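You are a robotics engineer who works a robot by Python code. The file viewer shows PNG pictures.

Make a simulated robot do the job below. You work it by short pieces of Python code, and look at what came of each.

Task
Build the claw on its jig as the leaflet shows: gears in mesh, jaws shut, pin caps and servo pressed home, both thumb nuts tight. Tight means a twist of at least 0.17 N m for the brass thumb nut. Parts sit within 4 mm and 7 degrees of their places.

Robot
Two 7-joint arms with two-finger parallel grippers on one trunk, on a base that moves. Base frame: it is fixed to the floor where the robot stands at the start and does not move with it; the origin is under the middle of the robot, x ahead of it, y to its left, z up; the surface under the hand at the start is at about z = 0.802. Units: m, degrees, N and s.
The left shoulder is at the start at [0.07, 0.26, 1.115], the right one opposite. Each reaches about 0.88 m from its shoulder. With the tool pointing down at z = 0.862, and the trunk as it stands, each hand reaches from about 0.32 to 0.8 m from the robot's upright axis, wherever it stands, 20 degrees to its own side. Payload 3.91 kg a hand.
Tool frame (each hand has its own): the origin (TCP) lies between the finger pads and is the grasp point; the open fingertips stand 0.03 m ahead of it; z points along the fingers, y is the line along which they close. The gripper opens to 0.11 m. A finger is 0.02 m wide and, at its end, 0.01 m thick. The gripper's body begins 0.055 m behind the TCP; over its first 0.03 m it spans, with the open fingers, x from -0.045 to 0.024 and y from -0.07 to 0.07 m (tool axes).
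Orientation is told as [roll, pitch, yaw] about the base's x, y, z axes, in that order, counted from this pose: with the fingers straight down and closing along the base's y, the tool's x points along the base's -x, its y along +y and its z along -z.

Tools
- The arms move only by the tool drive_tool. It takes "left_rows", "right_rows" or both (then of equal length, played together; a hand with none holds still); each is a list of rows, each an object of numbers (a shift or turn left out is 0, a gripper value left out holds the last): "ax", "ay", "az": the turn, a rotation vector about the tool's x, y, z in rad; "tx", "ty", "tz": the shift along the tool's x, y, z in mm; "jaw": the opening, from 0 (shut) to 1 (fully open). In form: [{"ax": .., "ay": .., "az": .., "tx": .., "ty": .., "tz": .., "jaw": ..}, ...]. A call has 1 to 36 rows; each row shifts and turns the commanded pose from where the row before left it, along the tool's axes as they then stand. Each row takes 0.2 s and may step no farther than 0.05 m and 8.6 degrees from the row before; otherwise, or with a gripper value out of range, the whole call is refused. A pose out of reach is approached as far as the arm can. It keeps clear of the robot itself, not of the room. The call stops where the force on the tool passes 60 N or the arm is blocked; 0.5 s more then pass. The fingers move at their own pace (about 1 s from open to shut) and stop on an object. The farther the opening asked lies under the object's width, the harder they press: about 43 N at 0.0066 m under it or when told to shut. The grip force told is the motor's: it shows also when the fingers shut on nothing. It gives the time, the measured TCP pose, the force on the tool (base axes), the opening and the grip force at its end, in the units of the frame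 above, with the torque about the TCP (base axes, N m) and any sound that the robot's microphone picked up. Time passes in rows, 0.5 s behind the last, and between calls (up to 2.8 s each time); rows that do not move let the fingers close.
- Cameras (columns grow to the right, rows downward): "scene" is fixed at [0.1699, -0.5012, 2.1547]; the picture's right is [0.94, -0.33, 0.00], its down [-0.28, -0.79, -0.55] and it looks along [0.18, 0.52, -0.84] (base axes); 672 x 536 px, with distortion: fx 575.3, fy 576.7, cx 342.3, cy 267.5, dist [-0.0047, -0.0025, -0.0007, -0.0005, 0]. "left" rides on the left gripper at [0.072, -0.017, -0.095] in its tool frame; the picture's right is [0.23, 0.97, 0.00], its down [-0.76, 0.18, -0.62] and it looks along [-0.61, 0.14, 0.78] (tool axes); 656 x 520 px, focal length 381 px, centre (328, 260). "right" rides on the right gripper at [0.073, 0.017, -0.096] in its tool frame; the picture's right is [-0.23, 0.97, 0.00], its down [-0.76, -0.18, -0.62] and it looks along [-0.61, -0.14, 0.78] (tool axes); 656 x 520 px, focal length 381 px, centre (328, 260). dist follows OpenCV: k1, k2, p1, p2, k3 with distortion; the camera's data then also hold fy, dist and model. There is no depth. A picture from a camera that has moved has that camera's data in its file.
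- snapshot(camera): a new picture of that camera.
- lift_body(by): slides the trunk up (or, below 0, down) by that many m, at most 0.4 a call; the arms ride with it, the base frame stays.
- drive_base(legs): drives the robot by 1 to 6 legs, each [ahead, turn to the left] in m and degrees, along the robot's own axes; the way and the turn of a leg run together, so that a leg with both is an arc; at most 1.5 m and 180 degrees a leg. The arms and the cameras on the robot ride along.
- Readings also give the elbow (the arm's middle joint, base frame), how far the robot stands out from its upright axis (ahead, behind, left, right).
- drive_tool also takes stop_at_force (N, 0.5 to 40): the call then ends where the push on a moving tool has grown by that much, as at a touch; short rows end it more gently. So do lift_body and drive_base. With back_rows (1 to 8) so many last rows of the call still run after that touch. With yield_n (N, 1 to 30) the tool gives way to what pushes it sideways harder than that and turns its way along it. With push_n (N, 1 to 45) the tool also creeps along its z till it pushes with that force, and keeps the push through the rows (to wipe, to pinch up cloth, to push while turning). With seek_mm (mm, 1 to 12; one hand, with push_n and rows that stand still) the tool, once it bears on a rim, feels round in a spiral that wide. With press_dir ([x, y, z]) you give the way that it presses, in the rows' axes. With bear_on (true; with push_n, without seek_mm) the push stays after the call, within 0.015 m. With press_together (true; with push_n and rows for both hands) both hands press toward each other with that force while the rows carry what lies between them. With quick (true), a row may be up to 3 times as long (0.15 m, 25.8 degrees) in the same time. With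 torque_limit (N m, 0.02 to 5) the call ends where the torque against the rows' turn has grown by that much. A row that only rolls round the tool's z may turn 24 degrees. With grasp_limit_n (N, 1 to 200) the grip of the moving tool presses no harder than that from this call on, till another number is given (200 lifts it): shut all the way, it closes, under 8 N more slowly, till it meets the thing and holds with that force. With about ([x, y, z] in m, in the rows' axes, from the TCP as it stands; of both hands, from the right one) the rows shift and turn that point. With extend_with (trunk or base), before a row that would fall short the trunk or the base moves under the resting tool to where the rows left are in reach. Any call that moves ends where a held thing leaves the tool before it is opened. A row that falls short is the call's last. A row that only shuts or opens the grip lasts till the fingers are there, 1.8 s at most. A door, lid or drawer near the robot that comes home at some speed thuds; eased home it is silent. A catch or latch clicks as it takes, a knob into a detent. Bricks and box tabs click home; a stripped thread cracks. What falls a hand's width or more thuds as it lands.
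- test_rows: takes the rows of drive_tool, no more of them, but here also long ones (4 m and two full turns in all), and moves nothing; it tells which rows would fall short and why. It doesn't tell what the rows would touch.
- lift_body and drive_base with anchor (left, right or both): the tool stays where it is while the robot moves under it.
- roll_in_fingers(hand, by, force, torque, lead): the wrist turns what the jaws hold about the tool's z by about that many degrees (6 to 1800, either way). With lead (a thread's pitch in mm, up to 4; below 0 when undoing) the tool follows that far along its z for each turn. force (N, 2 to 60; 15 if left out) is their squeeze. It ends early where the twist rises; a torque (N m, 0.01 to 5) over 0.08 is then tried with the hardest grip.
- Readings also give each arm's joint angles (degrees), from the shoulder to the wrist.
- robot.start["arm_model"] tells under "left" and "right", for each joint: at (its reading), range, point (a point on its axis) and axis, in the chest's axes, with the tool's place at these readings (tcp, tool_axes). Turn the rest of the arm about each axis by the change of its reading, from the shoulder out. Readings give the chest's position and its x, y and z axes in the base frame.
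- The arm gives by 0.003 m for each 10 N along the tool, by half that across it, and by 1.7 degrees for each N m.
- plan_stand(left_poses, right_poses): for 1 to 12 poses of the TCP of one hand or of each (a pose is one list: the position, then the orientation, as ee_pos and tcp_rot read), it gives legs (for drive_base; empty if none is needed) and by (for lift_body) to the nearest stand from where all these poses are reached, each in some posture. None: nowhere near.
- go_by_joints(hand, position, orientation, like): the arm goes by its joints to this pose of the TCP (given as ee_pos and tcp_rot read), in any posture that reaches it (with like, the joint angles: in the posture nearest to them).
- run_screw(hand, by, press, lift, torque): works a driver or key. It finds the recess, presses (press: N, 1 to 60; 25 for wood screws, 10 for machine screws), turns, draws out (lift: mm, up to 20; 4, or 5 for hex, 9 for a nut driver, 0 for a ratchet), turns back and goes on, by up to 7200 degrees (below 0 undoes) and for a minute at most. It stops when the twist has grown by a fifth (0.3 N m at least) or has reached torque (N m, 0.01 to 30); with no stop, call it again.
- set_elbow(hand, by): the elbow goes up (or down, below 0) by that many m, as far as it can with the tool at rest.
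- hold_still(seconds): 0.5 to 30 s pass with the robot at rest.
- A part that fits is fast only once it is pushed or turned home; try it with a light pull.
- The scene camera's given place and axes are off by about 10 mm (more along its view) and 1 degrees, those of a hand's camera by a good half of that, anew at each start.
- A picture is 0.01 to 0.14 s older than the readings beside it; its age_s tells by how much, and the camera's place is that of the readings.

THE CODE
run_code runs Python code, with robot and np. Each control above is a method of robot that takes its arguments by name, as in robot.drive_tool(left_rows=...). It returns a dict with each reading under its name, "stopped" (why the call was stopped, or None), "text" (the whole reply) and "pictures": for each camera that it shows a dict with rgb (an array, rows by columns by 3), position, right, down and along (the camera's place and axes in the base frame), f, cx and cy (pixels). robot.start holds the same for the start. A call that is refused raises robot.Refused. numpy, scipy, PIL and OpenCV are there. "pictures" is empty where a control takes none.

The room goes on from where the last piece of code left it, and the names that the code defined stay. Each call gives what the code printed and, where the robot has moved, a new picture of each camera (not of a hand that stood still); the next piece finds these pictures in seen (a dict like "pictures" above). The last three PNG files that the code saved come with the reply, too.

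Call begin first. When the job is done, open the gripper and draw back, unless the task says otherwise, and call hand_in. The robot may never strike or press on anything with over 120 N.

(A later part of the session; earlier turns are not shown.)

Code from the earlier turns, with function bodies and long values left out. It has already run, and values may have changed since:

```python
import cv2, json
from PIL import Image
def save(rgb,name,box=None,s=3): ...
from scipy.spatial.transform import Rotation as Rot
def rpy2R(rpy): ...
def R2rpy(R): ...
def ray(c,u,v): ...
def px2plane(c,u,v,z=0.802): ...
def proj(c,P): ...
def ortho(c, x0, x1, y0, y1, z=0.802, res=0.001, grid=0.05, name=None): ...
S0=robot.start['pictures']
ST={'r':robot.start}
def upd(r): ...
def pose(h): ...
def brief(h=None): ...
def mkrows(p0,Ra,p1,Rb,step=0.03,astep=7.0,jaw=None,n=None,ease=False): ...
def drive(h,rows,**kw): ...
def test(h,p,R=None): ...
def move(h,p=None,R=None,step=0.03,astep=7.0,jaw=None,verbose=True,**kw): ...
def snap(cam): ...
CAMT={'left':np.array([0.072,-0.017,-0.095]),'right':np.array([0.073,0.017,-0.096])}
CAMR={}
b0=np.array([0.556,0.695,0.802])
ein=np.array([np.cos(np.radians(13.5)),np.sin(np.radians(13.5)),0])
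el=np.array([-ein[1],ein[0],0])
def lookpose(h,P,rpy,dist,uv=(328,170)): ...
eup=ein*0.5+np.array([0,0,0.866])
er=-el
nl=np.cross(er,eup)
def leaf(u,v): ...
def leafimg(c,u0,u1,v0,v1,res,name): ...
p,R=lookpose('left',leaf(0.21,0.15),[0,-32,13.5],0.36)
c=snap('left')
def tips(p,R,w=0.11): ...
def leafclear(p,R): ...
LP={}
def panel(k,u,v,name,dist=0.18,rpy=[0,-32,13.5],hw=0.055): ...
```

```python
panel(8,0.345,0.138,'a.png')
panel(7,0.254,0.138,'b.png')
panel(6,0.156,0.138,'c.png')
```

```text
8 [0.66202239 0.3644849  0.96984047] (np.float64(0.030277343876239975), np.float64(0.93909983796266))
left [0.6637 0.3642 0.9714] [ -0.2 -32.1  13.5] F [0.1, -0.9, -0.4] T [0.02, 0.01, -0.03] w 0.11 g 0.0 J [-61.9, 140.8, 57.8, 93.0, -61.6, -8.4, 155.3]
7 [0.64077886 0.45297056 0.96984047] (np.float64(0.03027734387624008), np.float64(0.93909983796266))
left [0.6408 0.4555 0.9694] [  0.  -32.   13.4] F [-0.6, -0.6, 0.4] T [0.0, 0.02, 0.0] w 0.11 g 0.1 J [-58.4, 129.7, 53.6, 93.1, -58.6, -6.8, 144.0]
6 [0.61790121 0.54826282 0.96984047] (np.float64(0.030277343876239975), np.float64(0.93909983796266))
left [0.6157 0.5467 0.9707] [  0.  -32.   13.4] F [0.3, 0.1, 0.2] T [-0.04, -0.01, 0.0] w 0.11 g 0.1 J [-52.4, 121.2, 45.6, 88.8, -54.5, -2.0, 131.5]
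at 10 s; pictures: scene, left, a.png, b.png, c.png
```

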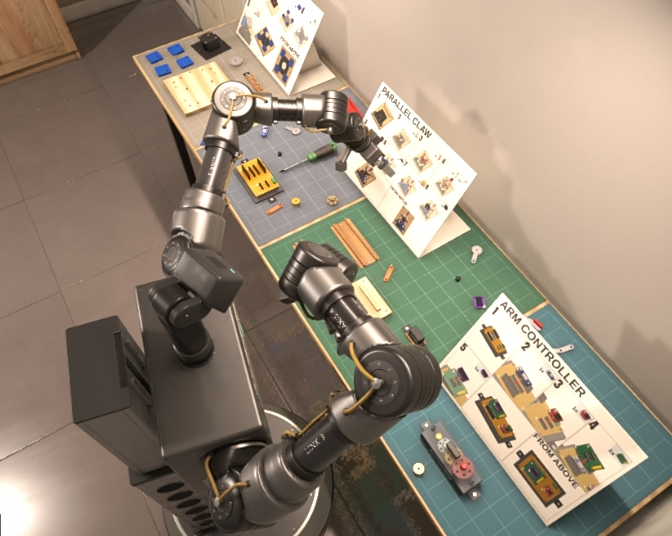

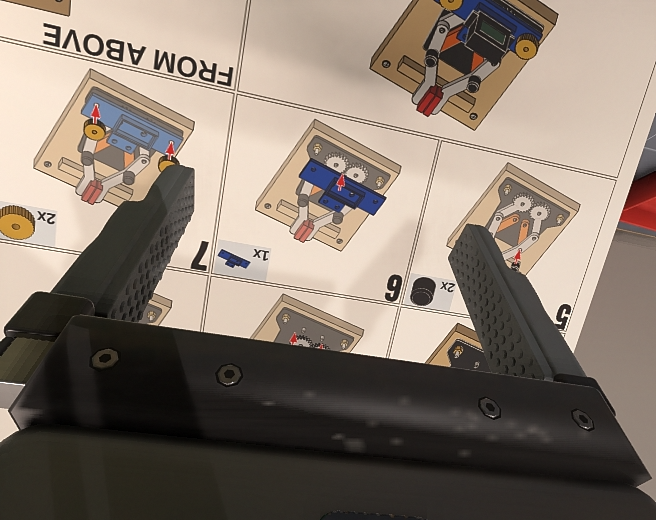

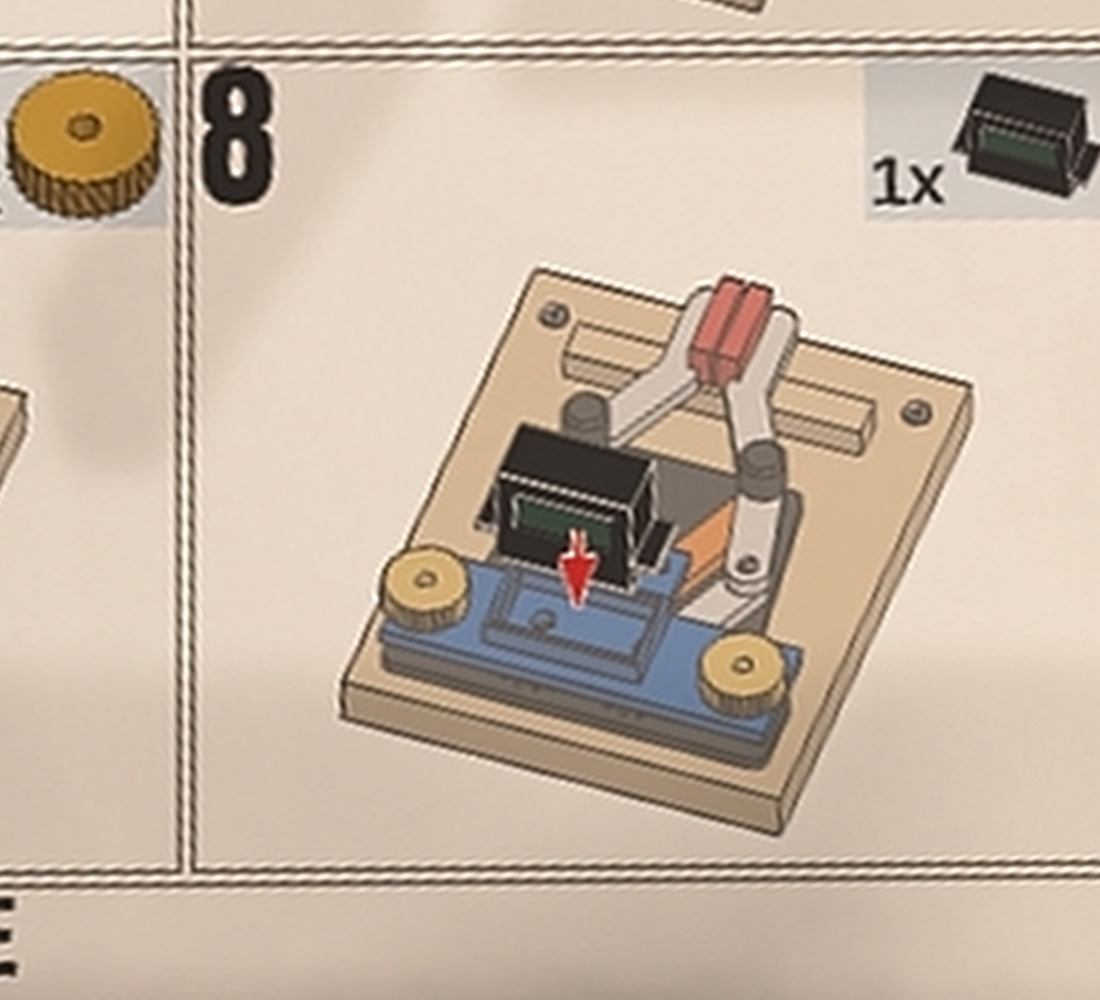

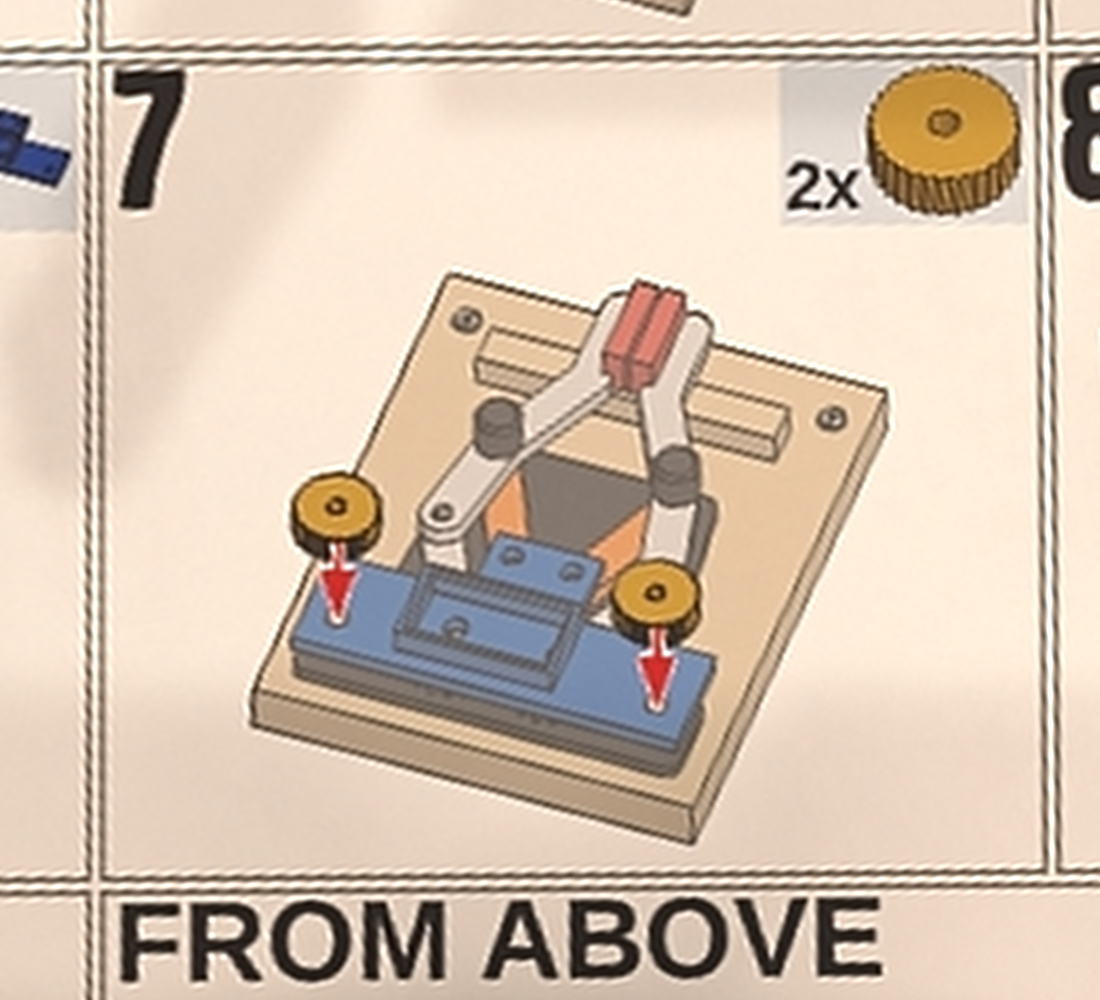

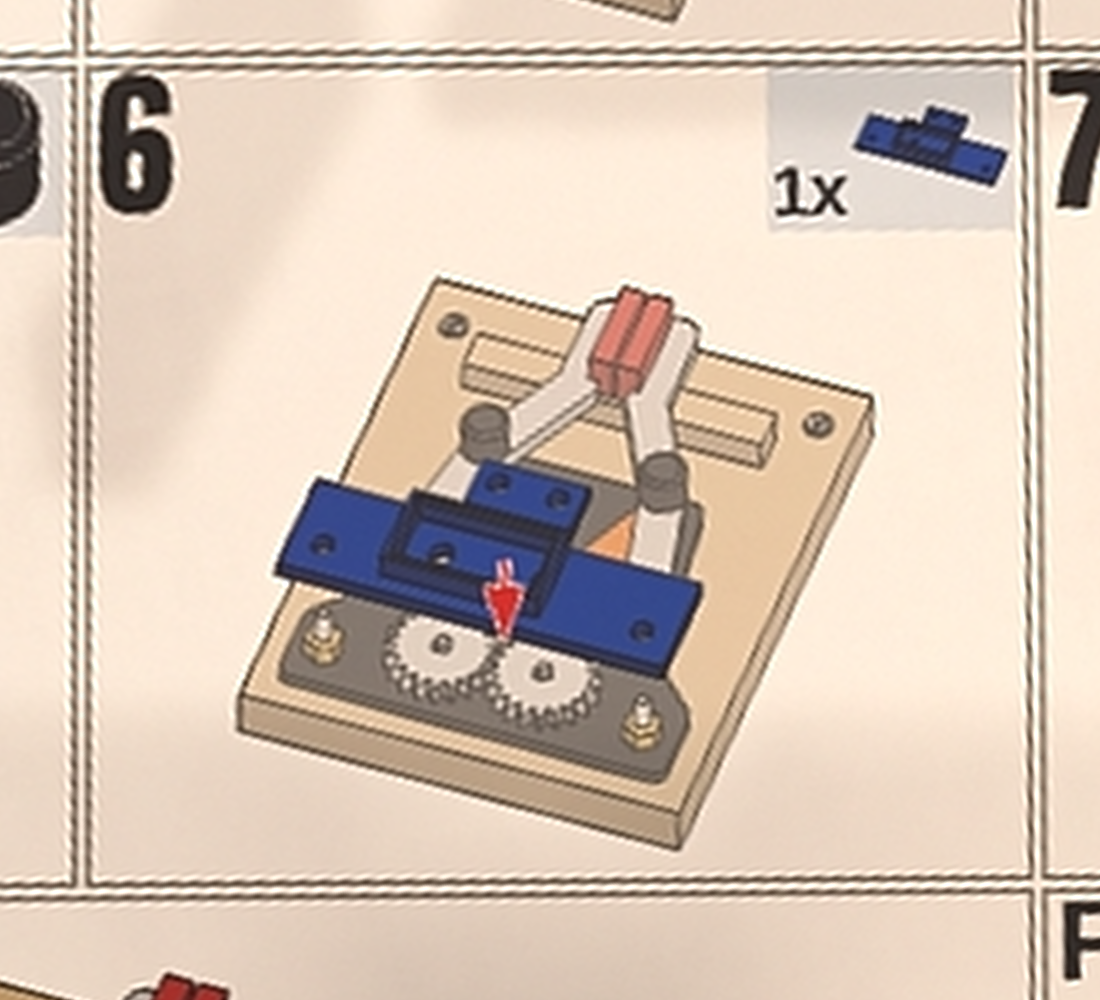

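```python
panel(5,0.06,0.138,'a.png')
panel('F',0.108,0.058,'b.png')
panel('A',0.305,0.053,'c.png')
```

```text
5 [0.59549046 0.64161033 0.96984047] (np.float64(0.030277343876240086), np.float64(0.93909983796266))
left [0.5977 0.6423 0.9719] [  0.  -32.1  13.8] F [-0.1, 0.5, -0.8] T [0.03, -0.01, -0.02] w 0.11 g 0.0 J [-49.8, 115.9, 41.2, 77.1, -52.6, 5.2, 117.1]
F [0.56780104 0.58559876 0.90056047] (np.float64(0.030277343876240065), np.float64(0.86981983796266))
left [0.5668 0.586  0.8992] [  0.2 -32.   13.4] F [0.4, -0.9, 0.3] T [0.02, 0.01, -0.03] w 0.11 g 0.1 J [-51.6, 112.3, 36.5, 94.9, -46.1, -7.4, 127.0]
A [0.61135885 0.39345827 0.89623047] (np.float64(0.03027734387624008), np.float64(0.86548983796266))
left [0.6095 0.3941 0.8967] [  0.2 -32.   13.4] F [0.6, 0.4, 0.1] T [-0.04, -0.01, 0.02] w 0.11 g 0.0 J [-59.4, 136.6, 41.2, 105.9, -48.2, -16.3, 160.1]
at 14 s; pictures: scene, left, a.png, b.png, c.png
```

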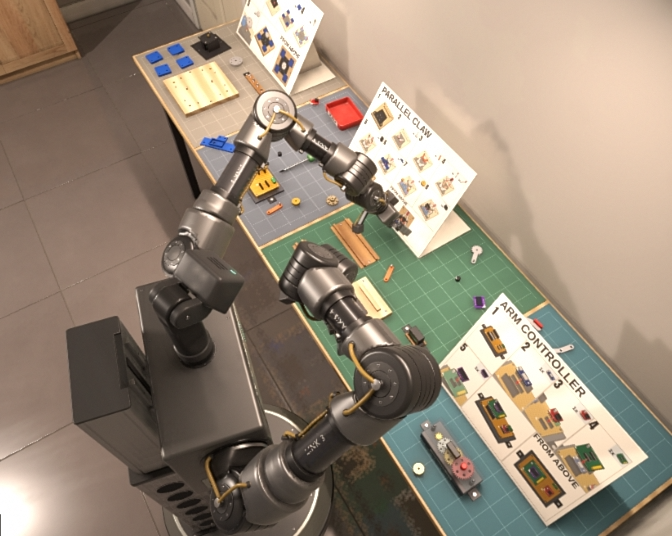

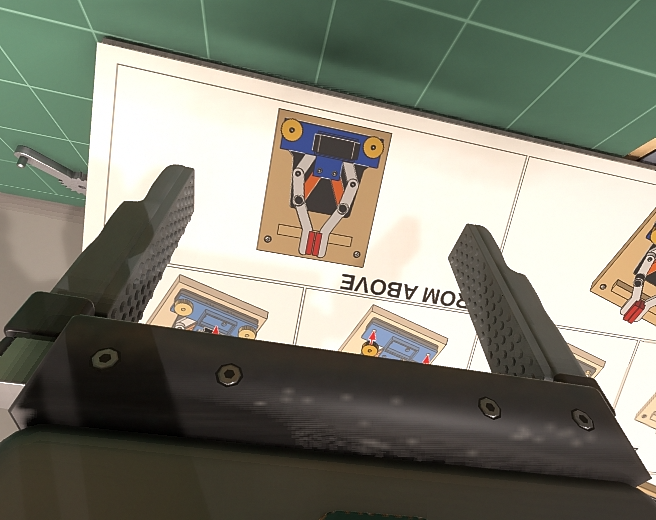

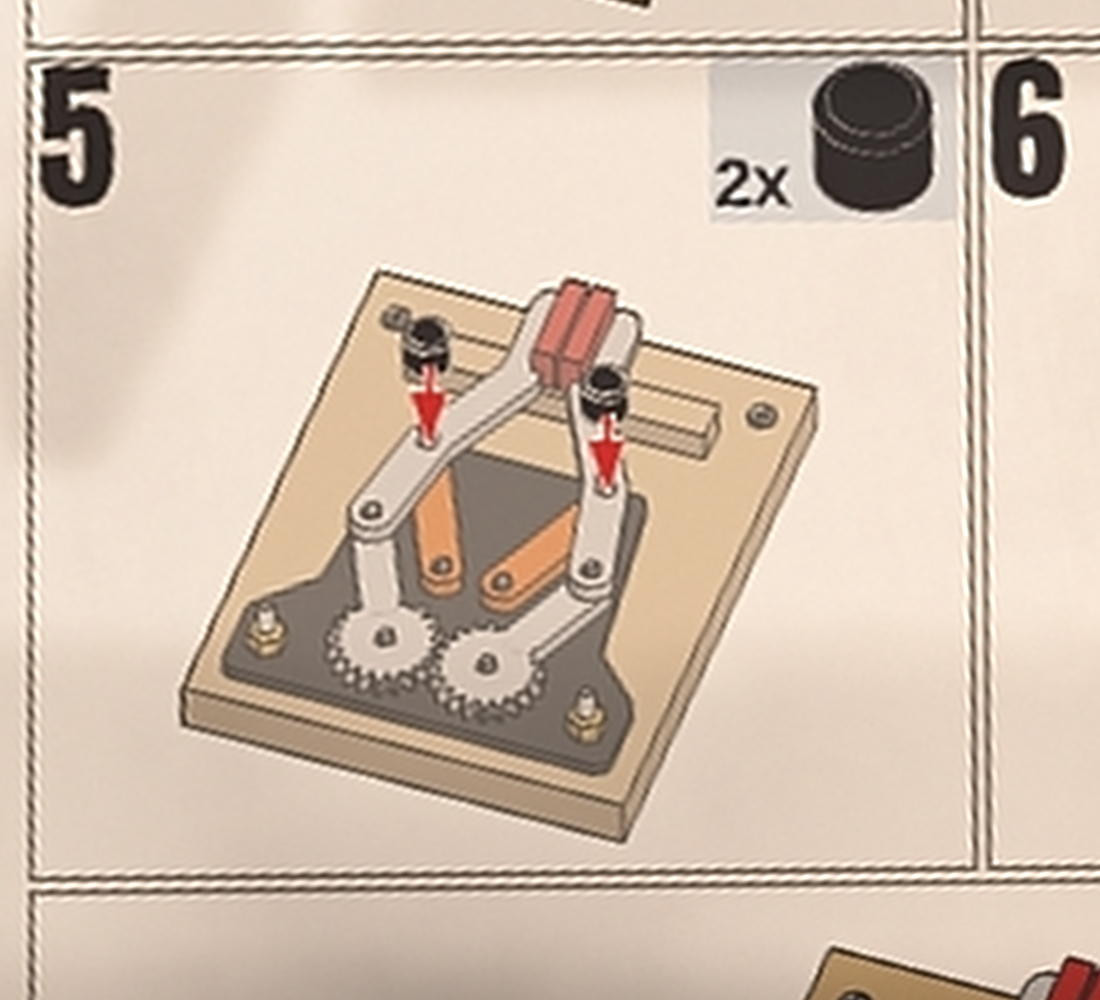

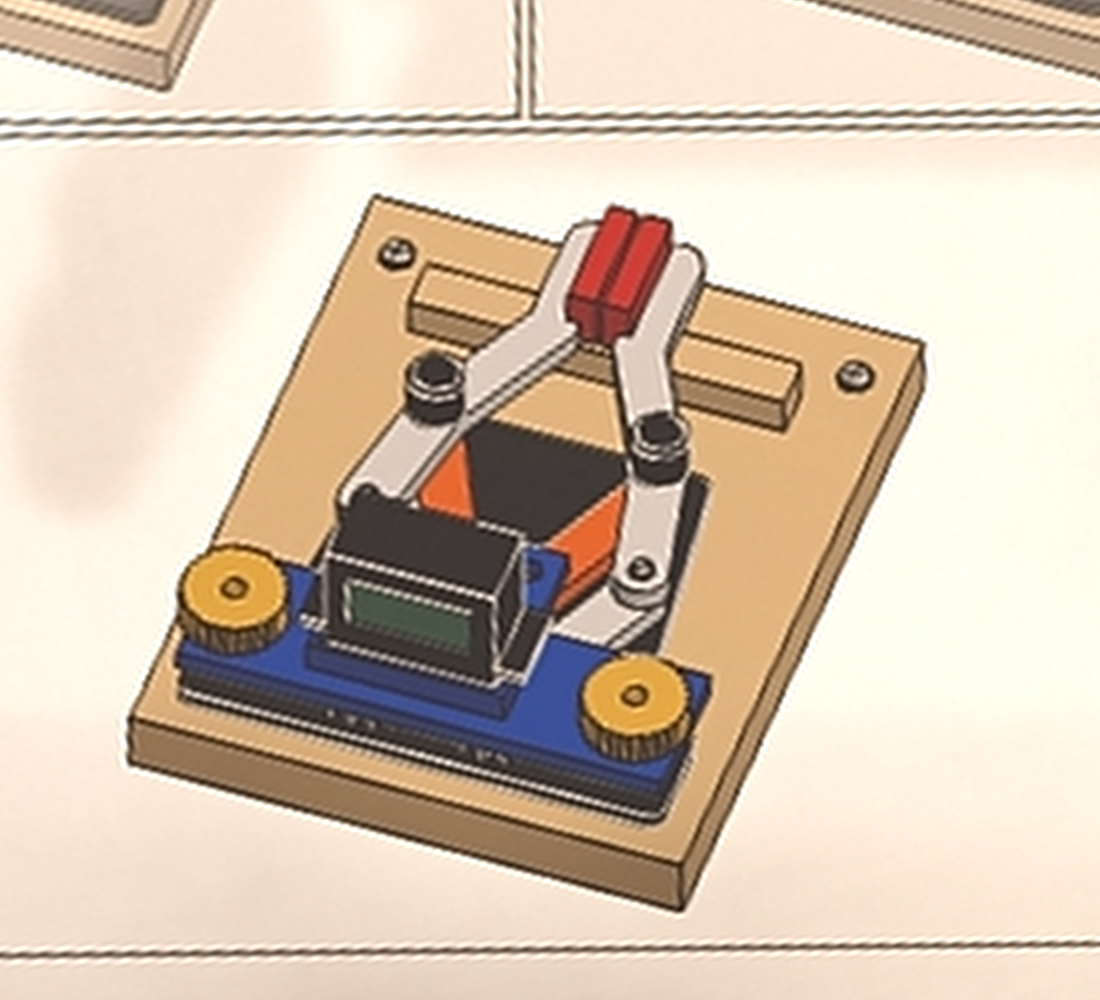

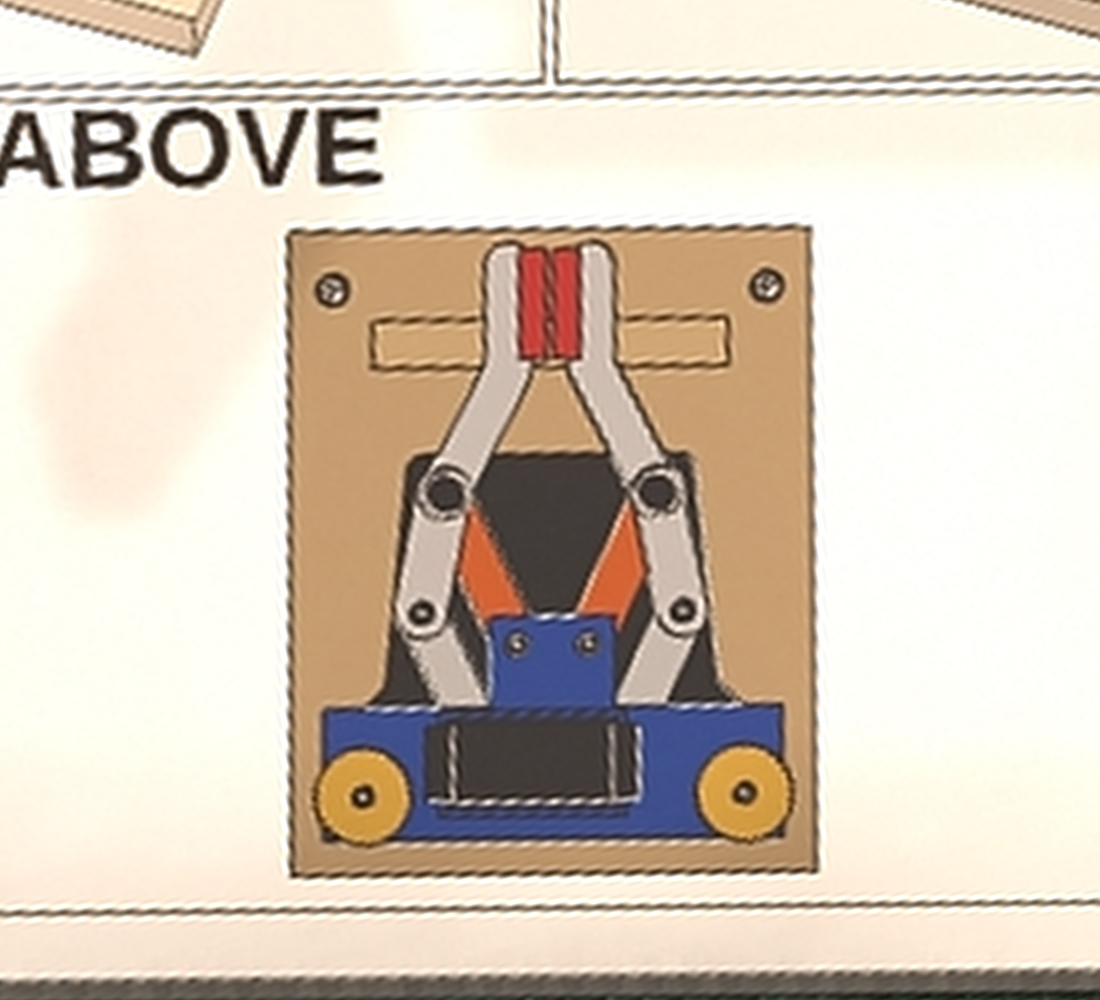

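```python
r=upd(robot.hold_still(seconds=1)); brief('left')
r=move('left',[0.46,0.45,1.0],[0,0,13.5])
for i in range(3):
    r=upd(robot.hold_still(seconds=0.5)); brief('left')
for i in range(3):
    r=upd(robot.snapshot(camera='left')) if False else robot.snapshot(camera='left')
    c=r['pictures']['left']; p,R=pose('left')
    print(list(r.keys())); print(c['position'],c['along'],R.T@(c['position']-p), r.get('left_ee_pos'))
print(r['text'])
```

```text
left [0.6099 0.3937 0.8965] [  0.2 -32.   13.4] F [-0.3, 0.2, 0.1] T [-0.01, 0.0, 0.0] w 0.11 g 0.0 J [-59.4, 136.6, 41.1, 105.9, -48.1, -16.3, 160.0]
left [0.4613 0.449  1.0003] [-0.1  0.1 13.7] F [0.0, 0.5, -0.6] T [-0.02, 0.0, -0.03] w 0.11 g 0.1 J [-34.5, 130.0, 33.2, 108.1, -71.0, 27.8, 149.4]
left [0.4613 0.449  1.0004] [ 0.   0.1 13.7] F [0.2, -0.9, 0.0] T [0.01, 0.01, 0.01] w 0.11 g 0.2 J [-34.5, 130.1, 33.2, 108.0, -71.1, 27.8, 149.4]
left [0.4613 0.4489 1.0004] [ 0.   0.1 13.7] F [0.4, 0.2, 0.2] T [0.02, -0.02, 0.0] w 0.11 g 0.1 J [-34.5, 130.1, 33.2, 108.0, -71.1, 27.8, 149.4]
left [0.4613 0.4489 1.0004] [ 0.   0.1 13.7] F [0.5, -0.2, -0.1] T [0.02, 0.01, 0.01] w 0.11 g 0.1 J [-34.5, 130.1, 33.2, 108.0, -71.1, 27.8, 149.4]
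['stopped', 'text', 'taken', 'pictures']
[0.3961 0.4166 1.0966] [ 0.5561  0.2801 -0.7824] [ 0.07116267 -0.01593919 -0.09607594] None
['stopped', 'text', 'taken', 'pictures']
[0.3961 0.4166 1.0966] [ 0.5561  0.2801 -0.7824] [ 0.07116267 -0.01593919 -0.09607594] None
['stopped', 'text', 'taken', 'pictures']
[0.3961 0.4166 1.0966] [ 0.5561  0.2801 -0.7824] [ 0.07116267 -0.01593919 -0.09607594] None
taken
at 19 s; pictures: scene, left
```

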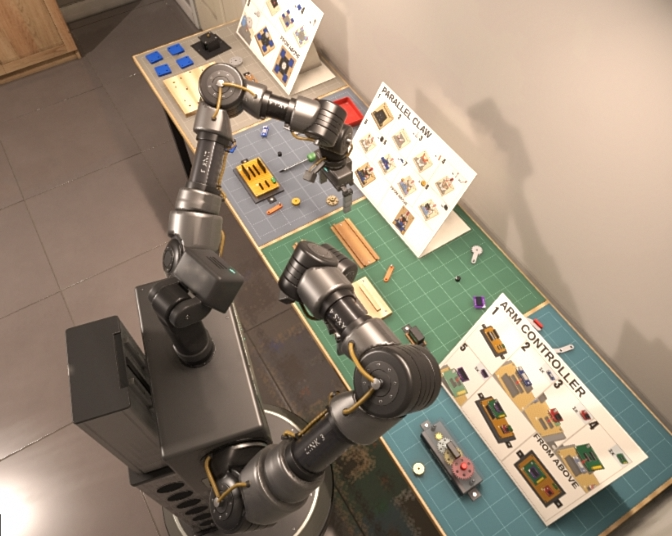

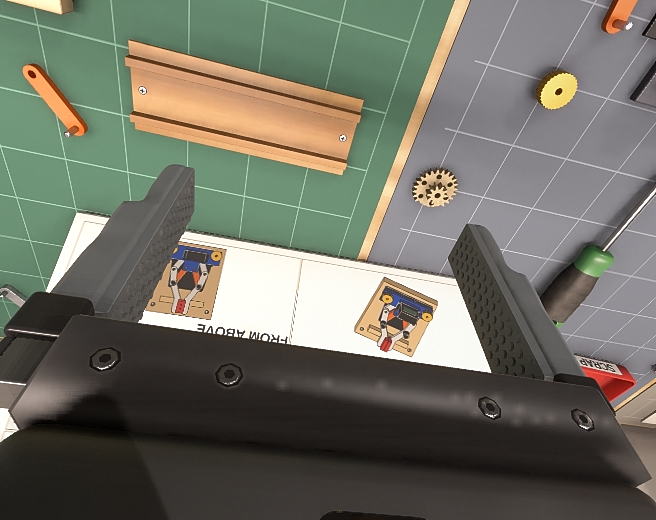

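```python
print(test('right',[0.36,-0.28,1.10],[0,0,0]))
r=move('right',[0.36,-0.28,1.10],[0,0,0])
print(test('left',[0.42,0.21,0.95],[0,0,13.5]))
r=move('left',[0.42,0.21,0.95],[0,0,13.5])
```

```text
right hand would fall short: row 7, 8 (row 7: joint 5, 7 at its end (1 is at the shoulder); short by 0.011 m and 0.0 degrees; the last pose is in reach with the trunk moved by -0.05 m; with extend_with the robot looks for a place from which the rows are in reach)
right [ 0.3507 -0.2317  1.1023] [0.  0.  0.1] F [0.0, -0.2, 0.0] T [0.0, -0.03, 0.01] w 0.11 g 0.0 J [136.7, 38.9, -91.5, 133.9, -83.6, 45.4, -172.9]
left hand would fall short: row 4, 5, 6, 7 (row 4: joint 7 at its end (1 is at the shoulder); short by 0.03 m and 0.0 degrees; another posture of the arm reaches the last pose; with extend_with the robot looks for a place from which the rows are in reach)
left [0.4422 0.3388 0.976 ] [-0.1  0.2 13.3] F [-0.2, 0.2, -0.6] T [0.02, -0.02, -0.01] w 0.11 g 0.2 J [-50.1, 132.0, 58.8, 121.5, -76.4, 22.1, 172.2]
at 23 s; pictures: scene, right, left
```

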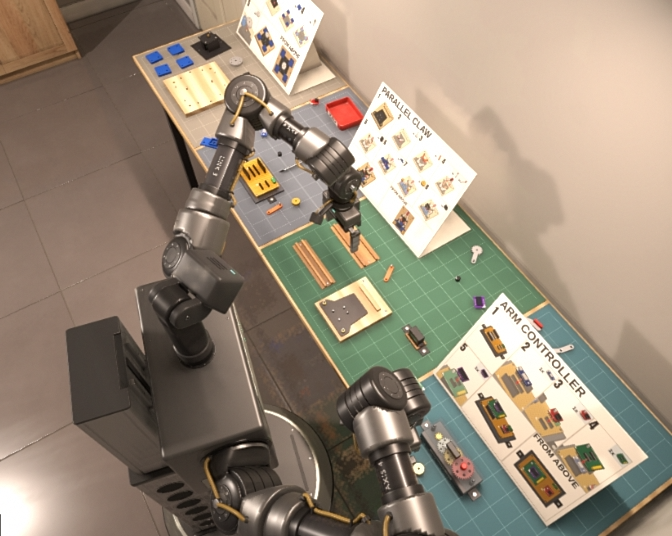

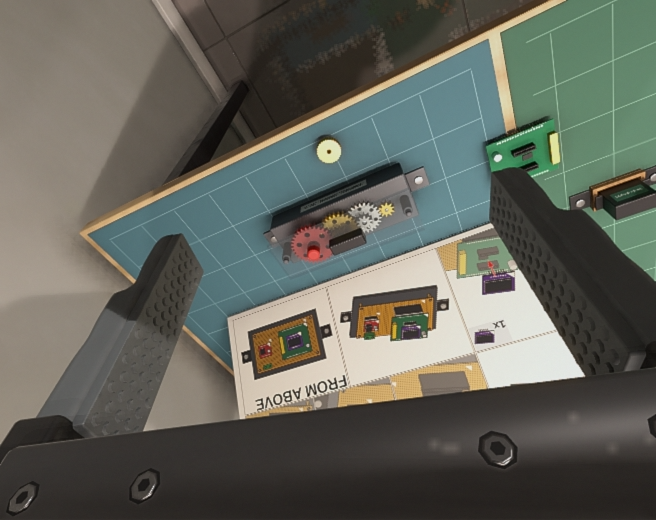

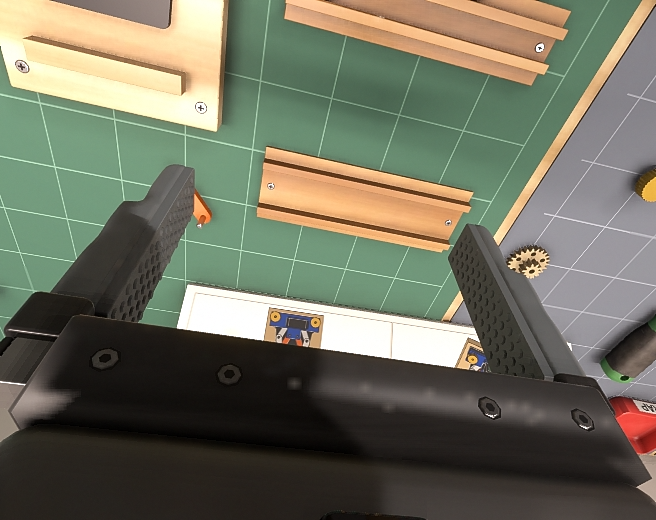

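```python
AM=robot.start['arm_model']
from scipy.optimize import least_squares
def rotm(a,th):
    a=np.array(a)/np.linalg.norm(a); K=np.array([[0,-a[2],a[1]],[a[2],0,-a[0]],[-a[1],a[0],0]])
    return np.eye(3)+np.sin(th)*K+(1-np.cos(th))*K@K
def fk_chest(h,q,pts=False):
    m=AM[h]; R=np.eye(3); t=np.zeros(3); P=[]
    for i in range(7):
        pi=np.array(m['point'][i]); P.append(R@pi+t)
        Ri=rotm(m['axis'][i],np.radians(q[i]-m['at'][i]))
        t=t+R@(pi-Ri@pi); R=R@Ri
    p=R@np.array(m['tcp'])+t; RR=R@np.array(m['tool_axes']).T
    return (p,RR,np.array(P)) if pts else (p,RR)
def chest():
    r=ST['r']; return np.array(r['chest position']),np.array(r['chest axes']).T
def fk(h,q,ch=None):
    cp,cR=ch or chest(); p,R,P=fk_chest(h,q,True); return cp+cR@p,cR@R,cp+P@cR.T
def margin(h,q):
    rg=np.array(AM[h]['range']); return np.minimum(q-rg[:,0],rg[:,1]-q)
def ik(h,p,R,q0,ch=None,w=0.002,qref=None):
    rg=np.array(AM[h]['range']); mid=rg.mean(1); half=(rg[:,1]-rg[:,0])/2
    ch=ch or chest()
    def f(q):
        pp,RR,_=fk(h,q,ch)
        reg=w*((q-mid)/half)**3 if qref is None else w*(q-qref)/50
        return np.r_[(pp-p)*3,Rot.from_matrix(RR@R.T).as_rotvec(),reg]
    s=least_squares(f,np.clip(q0,rg[:,0]+.1,rg[:,1]-.1),bounds=(rg[:,0],rg[:,1]),x_scale=50,max_nfev=80)
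    return s.x,np.linalg.norm(s.fun[:6])
def iks(h,p,R,n=12,ch=None,seed=0):
    if np.shape(R)==(3,): R=rpy2R(R)
    rg=np.array(AM[h]['range']); rs=np.random.RandomState(seed); out=[]
    for i in range(n):
        q,e=ik(h,np.array(p),R,rs.uniform(rg[:,0],rg[:,1]),ch)
        if e<0.003 and not any(np.abs(q-o).max()<15 for o in out): out.append(q)
    return out
np.set_printoptions(precision=4,suppress=True,linewidth=160)
for h in ['left','right']:
    p,R,P=fk(h,np.array(ST['r'][h+'_joint angles'])); print(p,R2rpy(R),pose(h)[0])
    for yaw in [13.5,-76.5,103.5,-166.5]:
        for q in iks(h,[0.42,0.2,0.86],[0,0,yaw]):
            print(h,yaw,np.round(q),'m',round(margin(h,q).min()),'elbow',np.round(fk(h,q)[2][3],2))
```

```text
[0.443  0.3397 0.9775] [-0.1993  0.2918 13.2557] [0.4422 0.3388 0.976 ]
left 13.5 [ 112.   27. -121.  128.  -63.    4. -160.] m 12 elbow [0.4  0.41 1.23]
left -76.5 [ 112.   27. -120.  128.  -63.    4.  110.] m 16 elbow [0.4  0.41 1.23]
left 103.5 [ 112.   27. -120.  128.  -63.    4.  -70.] m 16 elbow [0.4  0.41 1.23]
left -166.5 [ 112.   27. -120.  128.  -63.    4.   20.] m 16 elbow [0.4  0.41 1.23]
[ 0.352  -0.2325  1.104 ] [ 0.0205 -0.0137  0.0521] [ 0.3523 -0.2324  1.1023]
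at 23 s; pictures: none, as the robot has not moved
```

```python
def fam(h,p,n=60,ch=None,R=None):
    rg=np.array(AM[h]['range']); rs=np.random.RandomState(1); out=[]; ch=ch or chest()
    R=rpy2R([0,0,13.5]) if R is None else R
    for i in range(n):
        q0=rs.uniform(rg[:6,0],rg[:6,1])
        def f(q):
            pp,RR,_=fk(h,np.r_[q,0],ch); return np.r_[(pp-p)*3,RR[:,2]-R[:,2]]
        s=least_squares(f,q0,bounds=(rg[:6,0],rg[:6,1]),x_scale=50,max_nfev=60)
        if np.linalg.norm(s.fun)<1e-3:
            q=np.r_[s.x,0]; _,RR,P=fk(h,q,ch)
            y0=R2rpy(RR)[2]
            if not any(np.abs(q-o[0]).max()<10 for o in out): out.append((q,y0,P[3]))
    out.sort(key=lambda o:o[0][0]); return out
for h in ['left','right']:
    for q,y0,e in fam(h,np.array([0.42,0.2,0.86])):
        print(h,np.round(q[:6]),'m',round(margin(h,q).min()),'yaw at J7=0',round(y0),'elbow',np.round(e,2))
```

```text
left [ 100.   31. -102.  127.  -80.    3.] m 4 yaw at J7=0 174 elbow [0.41 0.43 1.17]
left [ 112.   27. -120.  128.  -63.    4.] m 16 yaw at J7=0 174 elbow [0.4  0.41 1.23]
left [ 119.   22. -133.  128.  -50.    4.] m 14 yaw at J7=0 173 elbow [0.39 0.38 1.27]
at 23 s; pictures: none, as the robot has not moved
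```

```python
cp,cR=chest()
def best(h,p,ch,n=25):
    F=fam(h,np.array(p),n,ch)
    if not F: return None
    return max(F,key=lambda o:margin(h,o[0])[:6].min())
for dz in [0,0.1,0.2]:
    ch=(cp+[0,0,dz],cR)
    for nm,h,p in [('jig','left',[0.42,0.2,0.86]),('jig hi','left',[0.36,0.2,0.96]),('jig','right',[0.42,0.2,0.86]),('servo','left',[0.56,0.05,0.86]),('nutR','left',[0.44,-0.27,0.84]),('cap','left',[0.74,0.19,0.84]),('gearB','left',[0.46,0.89,0.84]),('link','left',[0.33,0.6,0.84])]:
        b=best(h,p,ch,15)
        print(dz,nm,h,None if b is None else (np.round(b[0][:6]),round(margin(h,b[0])[:6].min()),round(b[1]),np.round(b[2],2)))
```

```text
0 jig left (array([ 119.,   22., -133.,  128.,  -50.,    4.]), 14, 173, array([0.39, 0.38, 1.27]))
0 jig hi left (array([ 135.,   26., -125.,  141.,  -52.,   17.]), 3, 162, array([0.33, 0.4 , 1.35]))
0 jig right None
0 servo left (array([ 102.,    3., -111.,   80.,  -72.,   15.]), 12, -167, array([0.44, 0.25, 1.18]))
0 nutR left None
0 cap left (array([ 81., -10.,   1.,   5.,  33., -85.]), 3, 24, array([0.44, 0.2 , 1.09]))
0 gearB left None
0 link left (array([117.,  21., 118., 111.,  46.,  11.]), 29, -139, array([0.38, 0.42, 1.26]))
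0.1 jig left (array([ 107.,   18., -140.,  122.,  -44.,   -7.]), 7, 177, array([0.43, 0.36, 1.3 ]))
0.1 jig hi left (array([ 121.,   20., -134.,  140.,  -48.,   -3.]), 4, 163, array([0.39, 0.37, 1.38]))
0.1 jig right None
0.1 servo left (array([  88.,    2., -107.,   72.,  -73.,    3.]), 11, -161, array([0.45, 0.25, 1.19]))
0.1 nutR left None
0.1 cap left None
0.1 gearB left None
0.1 link left (array([-43., 105.,   0., 104., -46.,   1.]), 23, -111, array([0.16, 0.62, 1.27]))
0.2 jig left (array([  80.,   27., -118.,  109.,  -61.,  -19.]), 23, -169, array([0.41, 0.41, 1.24]))
0.2 jig hi left (array([  97.,   25., -125.,  133.,  -61.,  -16.]), 11, 168, array([0.42, 0.39, 1.34]))
0.2 jig right None
0.2 servo left (array([  77.,   -1., -111.,   59.,  -66.,   -1.]), 18, -152, array([0.44, 0.23, 1.22]))
0.2 nutR left None
0.2 cap left None
0.2 gearB left None
0.2 link left (array([  70.,   79., -114.,   92.,  -47.,   -5.]), 33, -102, array([0.16, 0.63, 1.27]))
at 23 s; pictures: none, as the robot has not moved
```

```python
log=[]
for t in [(0,0,-10),(0,10,0),(0,10,0),(10,0,0),(0,-10,0),(0,-10,0),(-10,0,0),(0,0,10),(0,0,-10),(0,1,0),(0,1,0),(0,1,0)]:
    r=drive('left',[dict(tx=t[0],ty=t[1],tz=t[2]),{},{}])
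    c=snap('left'); p,R=pose('left'); pf,Rf,_=fk('left',np.array(r['left_joint angles']))
    log.append((t,p,R,c['position'],pf,c))
R=log[0][2]; cum=np.zeros(3)
for t,p,_,cpos,pf,c in log:
    if t is not log[0][0] or cum.any(): pass
    cum=cum+np.array(t)
    d=cum-np.array(log[0][0])
    print(t,'tcp',np.round(R.T@(p-log[0][1])*1000-d,1),'cam',np.round(R.T@(cpos-log[0][3])*1000-d,1),'fk',np.round(R.T@(pf-log[0][4])*1000-d,1),c['along'])
print(r['text']); print(r['pictures'].keys())
```

```text
(0, 0, -10) tcp [0. 0. 0.] cam [0. 0. 0.] fk [0. 0. 0.] [ 0.5551  0.274  -0.7854]
(0, 10, 0) tcp [-0.9 -0.5  1.8] cam [ 0.2 -0.6  1.4] fk [-0.9 -2.8  2.2] [ 0.5553  0.2733 -0.7854]
(0, 10, 0) tcp [ 0.3 -1.   2.5] cam [-0.  -0.3  1.1] fk [-1.4 -2.5  2.3] [ 0.5549  0.2731 -0.7858]
(10, 0, 0) tcp [ 0.5 -0.4  0.9] cam [ 0.9 -0.7  0.8] fk [-1.6 -2.3  2.2] [ 0.555   0.2746 -0.7853]
(0, -10, 0) tcp [ 0.7 -0.4  1.1] cam [0.8 0.8 1.3] fk [-1.2 -1.9  0.8] [ 0.5554  0.2727 -0.7856]
(0, -10, 0) tcp [0.2 9.1 0.9] cam [0.3 8.3 1.3] fk [-2.4  6.4 -0.2] [ 0.5544  0.2741 -0.7858]
(-10, 0, 0) tcp [ 0.7 11.  -0.8] cam [1.5 9.6 0.5] fk [-1.3  6.5 -0.2] [ 0.5563  0.2727 -0.7849]
(0, 0, 10) tcp [0.3 9.6 1.3] cam [0.3 9.1 0.5] fk [-2.2  6.7 -0.5] [ 0.5547  0.2728 -0.7861]
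(0, 0, -10) tcp [-0.3  9.7 -1. ] cam [ 0.6  7.8 -1.7] fk [-1.8  6.2 -1.1] [ 0.5549  0.2729 -0.7859]
(0, 1, 0) tcp [-0.3  9.  -1.3] cam [ 1.4  8.4 -1.2] fk [ 0.7  6.9 -0.1] [ 0.5555  0.2757 -0.7845]
(0, 1, 0) tcp [ 0.1  9.4 -0.2] cam [ 0.2  8.6 -1.4] fk [-0.6  6.5 -1.2] [ 0.5564  0.2711 -0.7854]
(0, 1, 0) tcp [0.5 9.8 0.5] cam [ 0.1  9.5 -0.4] fk [-1.2  6.8 -1.1] [ 0.5561  0.2738 -0.7847]
clock: 32.9
left_ee_pos: [0.4389, 0.3524, 0.9869]
left_tcp_rot: [-0.2, 0.3, 13.3]
left_wrist_force: [1.1, 0.3, 0.4]
left_mean force: [0.02, -0.34, -0.01]
left_torque: [-0.03, 0.07, 0.03]
left_width: 0.11
left_finger_force: 0.1
left_joint angles: [-46.4, 131.1, 55.8, 121.3, -76.2, 23.8, 170.1]
left_elbow: [0.2747, 0.5296, 1.2864]
right_ee_pos: [0.3515, -0.2321, 1.1029]
right_tcp_rot: [0.0, 0.0, 0.0]
right_wrist_force: [0.4, 0.6, -0.8]
right_mean force: [0.03, 0.36, -0.16]
right_torque: [0.01, -0.02, -0.01]
right_width: 0.11
right_finger_force: 0.1
right_joint angles: [136.7, 38.9, -91.5, 133.9, -83.7, 45.4, -172.8]
right_elbow: [0.2842, -0.4732, 1.3462]
left joints allow a turn about the tool's z of: [340.0, 0.0]
trunk travel left (down, up): [-0.625, 0.315]
robot x, y, heading: [-0.0, 0.0, 0.0]
stands out: [0.491, 0.284, 0.607, 0.538]
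chest position: [0.0001, -0.0003, 1.1151]
chest axes: [[1.0, 0.0, -0.0002], [0.0, 1.0, -0.0001], [0.0002, 0.0001, 1.0]]
dict_keys([])
at 33 s; pictures: scene, left
```

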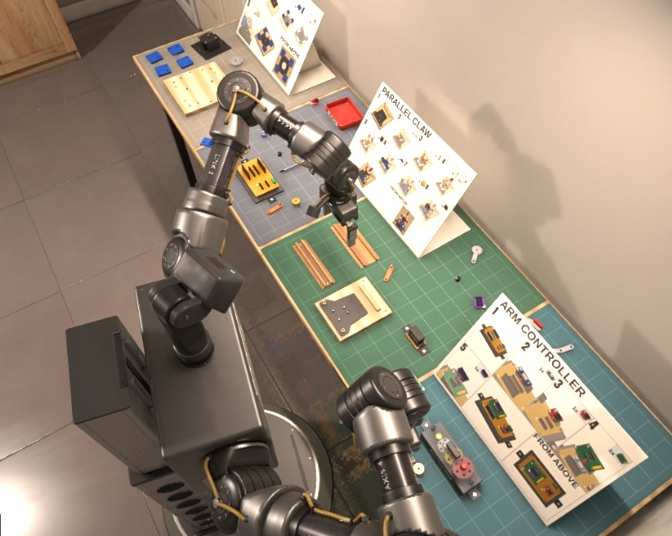

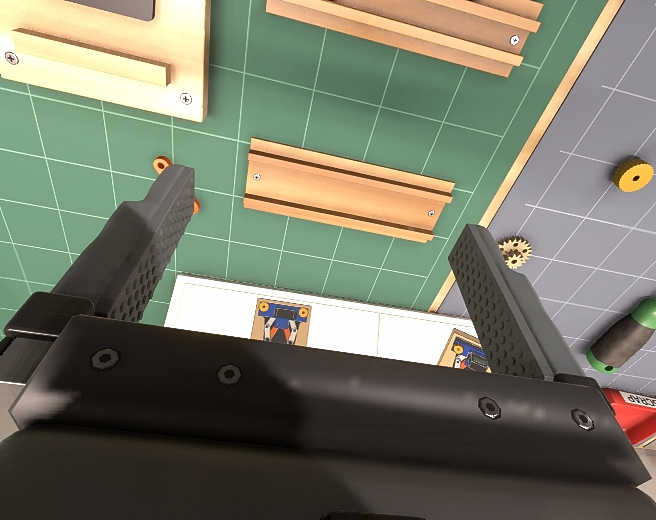

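```python
import time
t0=time.time()
for dz in [0.1,0.2]:
    ch=(np.array([0,0,1.115+dz]),np.eye(3))
    for rel in [(0.35,0.2),(0.45,0.2),(0.45,0.05),(0.25,0.35)]:
        F=fam('left',np.array([0.07+rel[0],0.26+rel[1],0.85]),16,ch)
        F=[f for f in F if margin('left',f[0])[:6].min()>15]
        for q,y0,e in F: print(dz,rel,np.round(q[:6]),round(margin('left',q)[:6].min()),'y0',round(y0),np.round(e,2))
print(time.time()-t0)
def AL(a,l,z): return a*ein+l*el+np.array([0,0,z])
def toAL(p): return np.array([p@ein,p@el,p[2]])
for P in [[0.83,0.25,0.84,0,0,50],[0.85,0.02,0.84,0,0,50],[0.42,0.2,0.85,0,0,13.5]]:
    r=robot.plan_stand(left_poses=[P]); print(r['text'])
```

```text
0.1 (0.45, 0.05) [  91.   39. -113.   97.  -67.   -2.] 17 y0 -147 [0.38 0.48 1.21]
0.1 (0.25, 0.35) [-50. 130. -28. 107.  -4.   8.] 16 y0 -124 [0.27 0.56 1.34]
0.1 (0.25, 0.35) [-45. 123. -22. 106. -17.   7.] 21 y0 -119 [0.23 0.58 1.33]
0.1 (0.25, 0.35) [-40. 115. -16. 106. -30.   6.] 26 y0 -115 [0.19 0.61 1.31]
0.1 (0.25, 0.35) [-39.  93.  13. 103. -65.  -3.] 19 y0 -103 [0.11 0.64 1.22]
0.1 (0.25, 0.35) [-34. 106.  -8. 105. -45.   3.] 32 y0 -110 [0.15 0.63 1.28]
0.1 (0.25, 0.35) [  86.   89. -107.  102.  -69.   -4.] 15 y0 -102 [0.1  0.64 1.2 ]
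0.1 (0.25, 0.35) [  99.   89. -121.  102.  -68.   -4.] 16 y0 -102 [0.11 0.64 1.2 ]
0.1 (0.25, 0.35) [108.  29. 130. 105.  39.   4.] 17 y0 -139 [0.38 0.47 1.29]
0.2 (0.35, 0.2) [  73.   61. -110.   97.  -57.  -12.] 27 y0 -124 [0.27 0.58 1.25]
0.2 (0.35, 0.2) [  82.   59. -123.   98.  -50.   -9.] 24 y0 -127 [0.28 0.57 1.27]
0.2 (0.45, 0.2) [  75.   49. -108.   74.  -60.   -2.] 24 y0 -116 [0.33 0.53 1.24]
0.2 (0.45, 0.05) [  82.   34. -120.   86.  -55.   -4.] 27 y0 -142 [0.39 0.45 1.25]
0.2 (0.25, 0.35) [  5.  76. -29.  89. -67. -14.] 17 y0 -91 [0.11 0.62 1.21]
0.2 (0.25, 0.35) [ 12.  78. -39.  90. -63. -12.] 21 y0 -93 [0.11 0.63 1.23]
0.2 (0.25, 0.35) [  69.   81. -111.   92.  -48.   -5.] 36 y0 -100 [0.15 0.63 1.27]
9.142875909805298
legs: [[0.225, 0.0]]
by: 0.0
legs: [[0.3, 0.0]]
by: 0.0
legs: []
by: -0.1
at 33 s; pictures: scene
```

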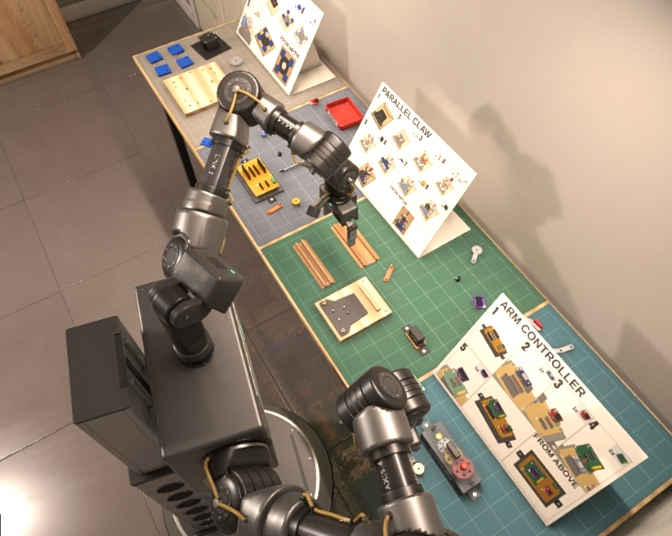

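```python
r=upd(robot.lift_body(by=0.25)); brief()
print(test('right',[0.31,-0.03,1.36],[0,0,0]))
r=move('right',[0.31,-0.03,1.36],[0,0,0])
print(r['stands out'])
for px in [(110,70),(30,0),(150,100)]:
    print(toAL(px2plane(S0['right'],*px,z=0.0)))
for px in [(333,485),(320,440),(290,412)]:
    print([px2plane(S0['scene'],*px,z=z) for z in (0.1,0.3)])
q,e=ik('left',np.array([0.40,0.42,1.22]),rpy2R([0,0,90]),np.array([82,45,-118,110,-55,-5,-130.]),w=0.0005); print(q,e)
```

```text
left [0.4393 0.3526 1.2377] [-0.2  0.3 13.3] F [0.1, 0.1, -0.5] T [-0.01, -0.02, -0.01] w 0.11 g 0.1 J [-45.6, 131.4, 54.6, 121.2, -75.4, 24.0, 170.0]
right [ 0.352  -0.2335  1.3512] [0.  0.1 0. ] F [-0.9, -0.7, 0.0] T [0.01, -0.01, 0.01] w 0.11 g 0.1 J [136.8, 38.8, -91.5, 133.8, -83.7, 45.5, -172.9]
every row is in reach
right [ 0.3129 -0.0281  1.3606] [-0.1  0.   0. ] F [-0.1, -1.1, 0.2] T [0.01, 0.03, 0.02] w 0.11 g 0.0 J [141.8, 8.3, -91.6, 122.6, -61.4, 45.0, -144.4]
[0.491, 0.284, 0.606, 0.351]
[ 0.1912 -0.7132  0.    ]
[-0.0288 -0.773   0.    ]
[ 0.3081 -0.6679  0.    ]
[array([ 0.2899, -0.06  ,  0.1   ]), array([ 0.2782, -0.103 ,  0.3   ])]
[array([0.2954, 0.1012, 0.1   ]), array([0.2831, 0.0425, 0.3   ])]
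[array([0.2231, 0.2349, 0.1   ]), array([0.2179, 0.1633, 0.3   ])]
[ 140.7257   59.7661 -133.5238  125.193   -78.6269   20.2872 -121.8871] 4.874170179906363e-07
at 38 s; pictures: scene, right, left
```

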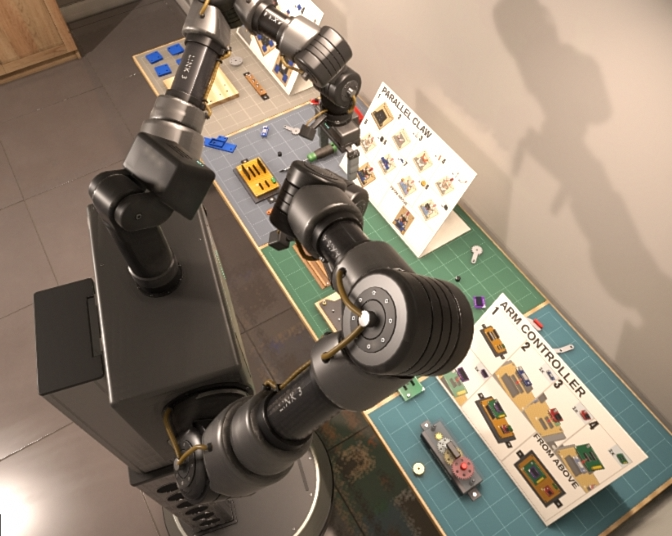

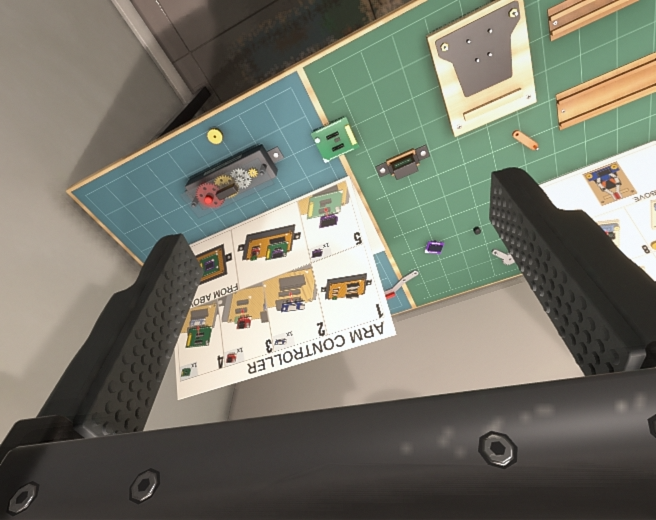

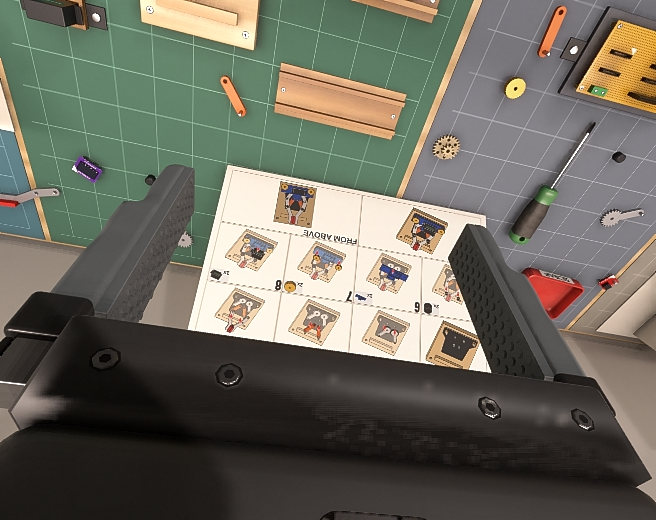

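```python
q,e=ik('left',np.array([0.42,0.46,1.22]),rpy2R([0,0,90]),np.array([100,55,-120,110,-55,-5,-130.]),qref=np.array([110,50,-130,110,-55,5,-130.]),w=0.0005); print(q,e)
try:
    r=upd(robot.go_by_joints(hand='left',position=[0.42,0.46,1.22],orientation=[0,0,90],like=[float(x) for x in q])); brief('left'); print(r['text'])
except robot.Refused as e: print('refused',e)
```

```text
[ 138.2447   62.328  -131.9677  115.8413  -83.2995   19.3776 -133.2532] 3.1049285954477075e-06
left [0.4201 0.4593 1.2189] [ 0.2 -0.1 90.2] F [0.6, 0.3, 0.4] T [-0.01, 0.02, 0.02] w 0.11 g 0.1 J [138.6, 62.1, -132.4, 116.1, -83.1, 19.5, -132.7]
clock: 44.9
left_ee_pos: [0.4201, 0.4593, 1.2189]
left_tcp_rot: [0.2, -0.1, 90.2]
left_wrist_force: [0.6, 0.3, 0.4]
left_torque: [-0.01, 0.02, 0.02]
left_width: 0.11
left_finger_force: 0.1
left_joint angles: [138.6, 62.1, -132.4, 116.1, -83.1, 19.5, -132.7]
left_elbow: [0.2192, 0.5839, 1.4982]
right_ee_pos: [0.3121, -0.0295, 1.3614]
right_tcp_rot: [0.0, 0.0, 0.0]
right_wrist_force: [0.2, 0.2, -0.3]
right_torque: [0.01, 0.0, -0.02]
right_width: 0.11
right_finger_force: 0.0
right_joint angles: [142.1, 8.4, -91.8, 122.7, -61.1, 45.1, -144.4]
right_elbow: [0.3054, -0.2851, 1.662]
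trunk travel left (down, up): [-0.875, 0.065]
robot x, y, heading: [-0.0, 0.0, 0.0]
stands out: [0.49, 0.284, 0.665, 0.352]
chest position: [-0.0004, -0.0002, 1.3655]
chest axes: [[1.0, 0.0, -0.0004], [0.0, 1.0, 0.0], [0.0004, 0.0, 1.0]]
at 45 s; pictures: scene, left
```

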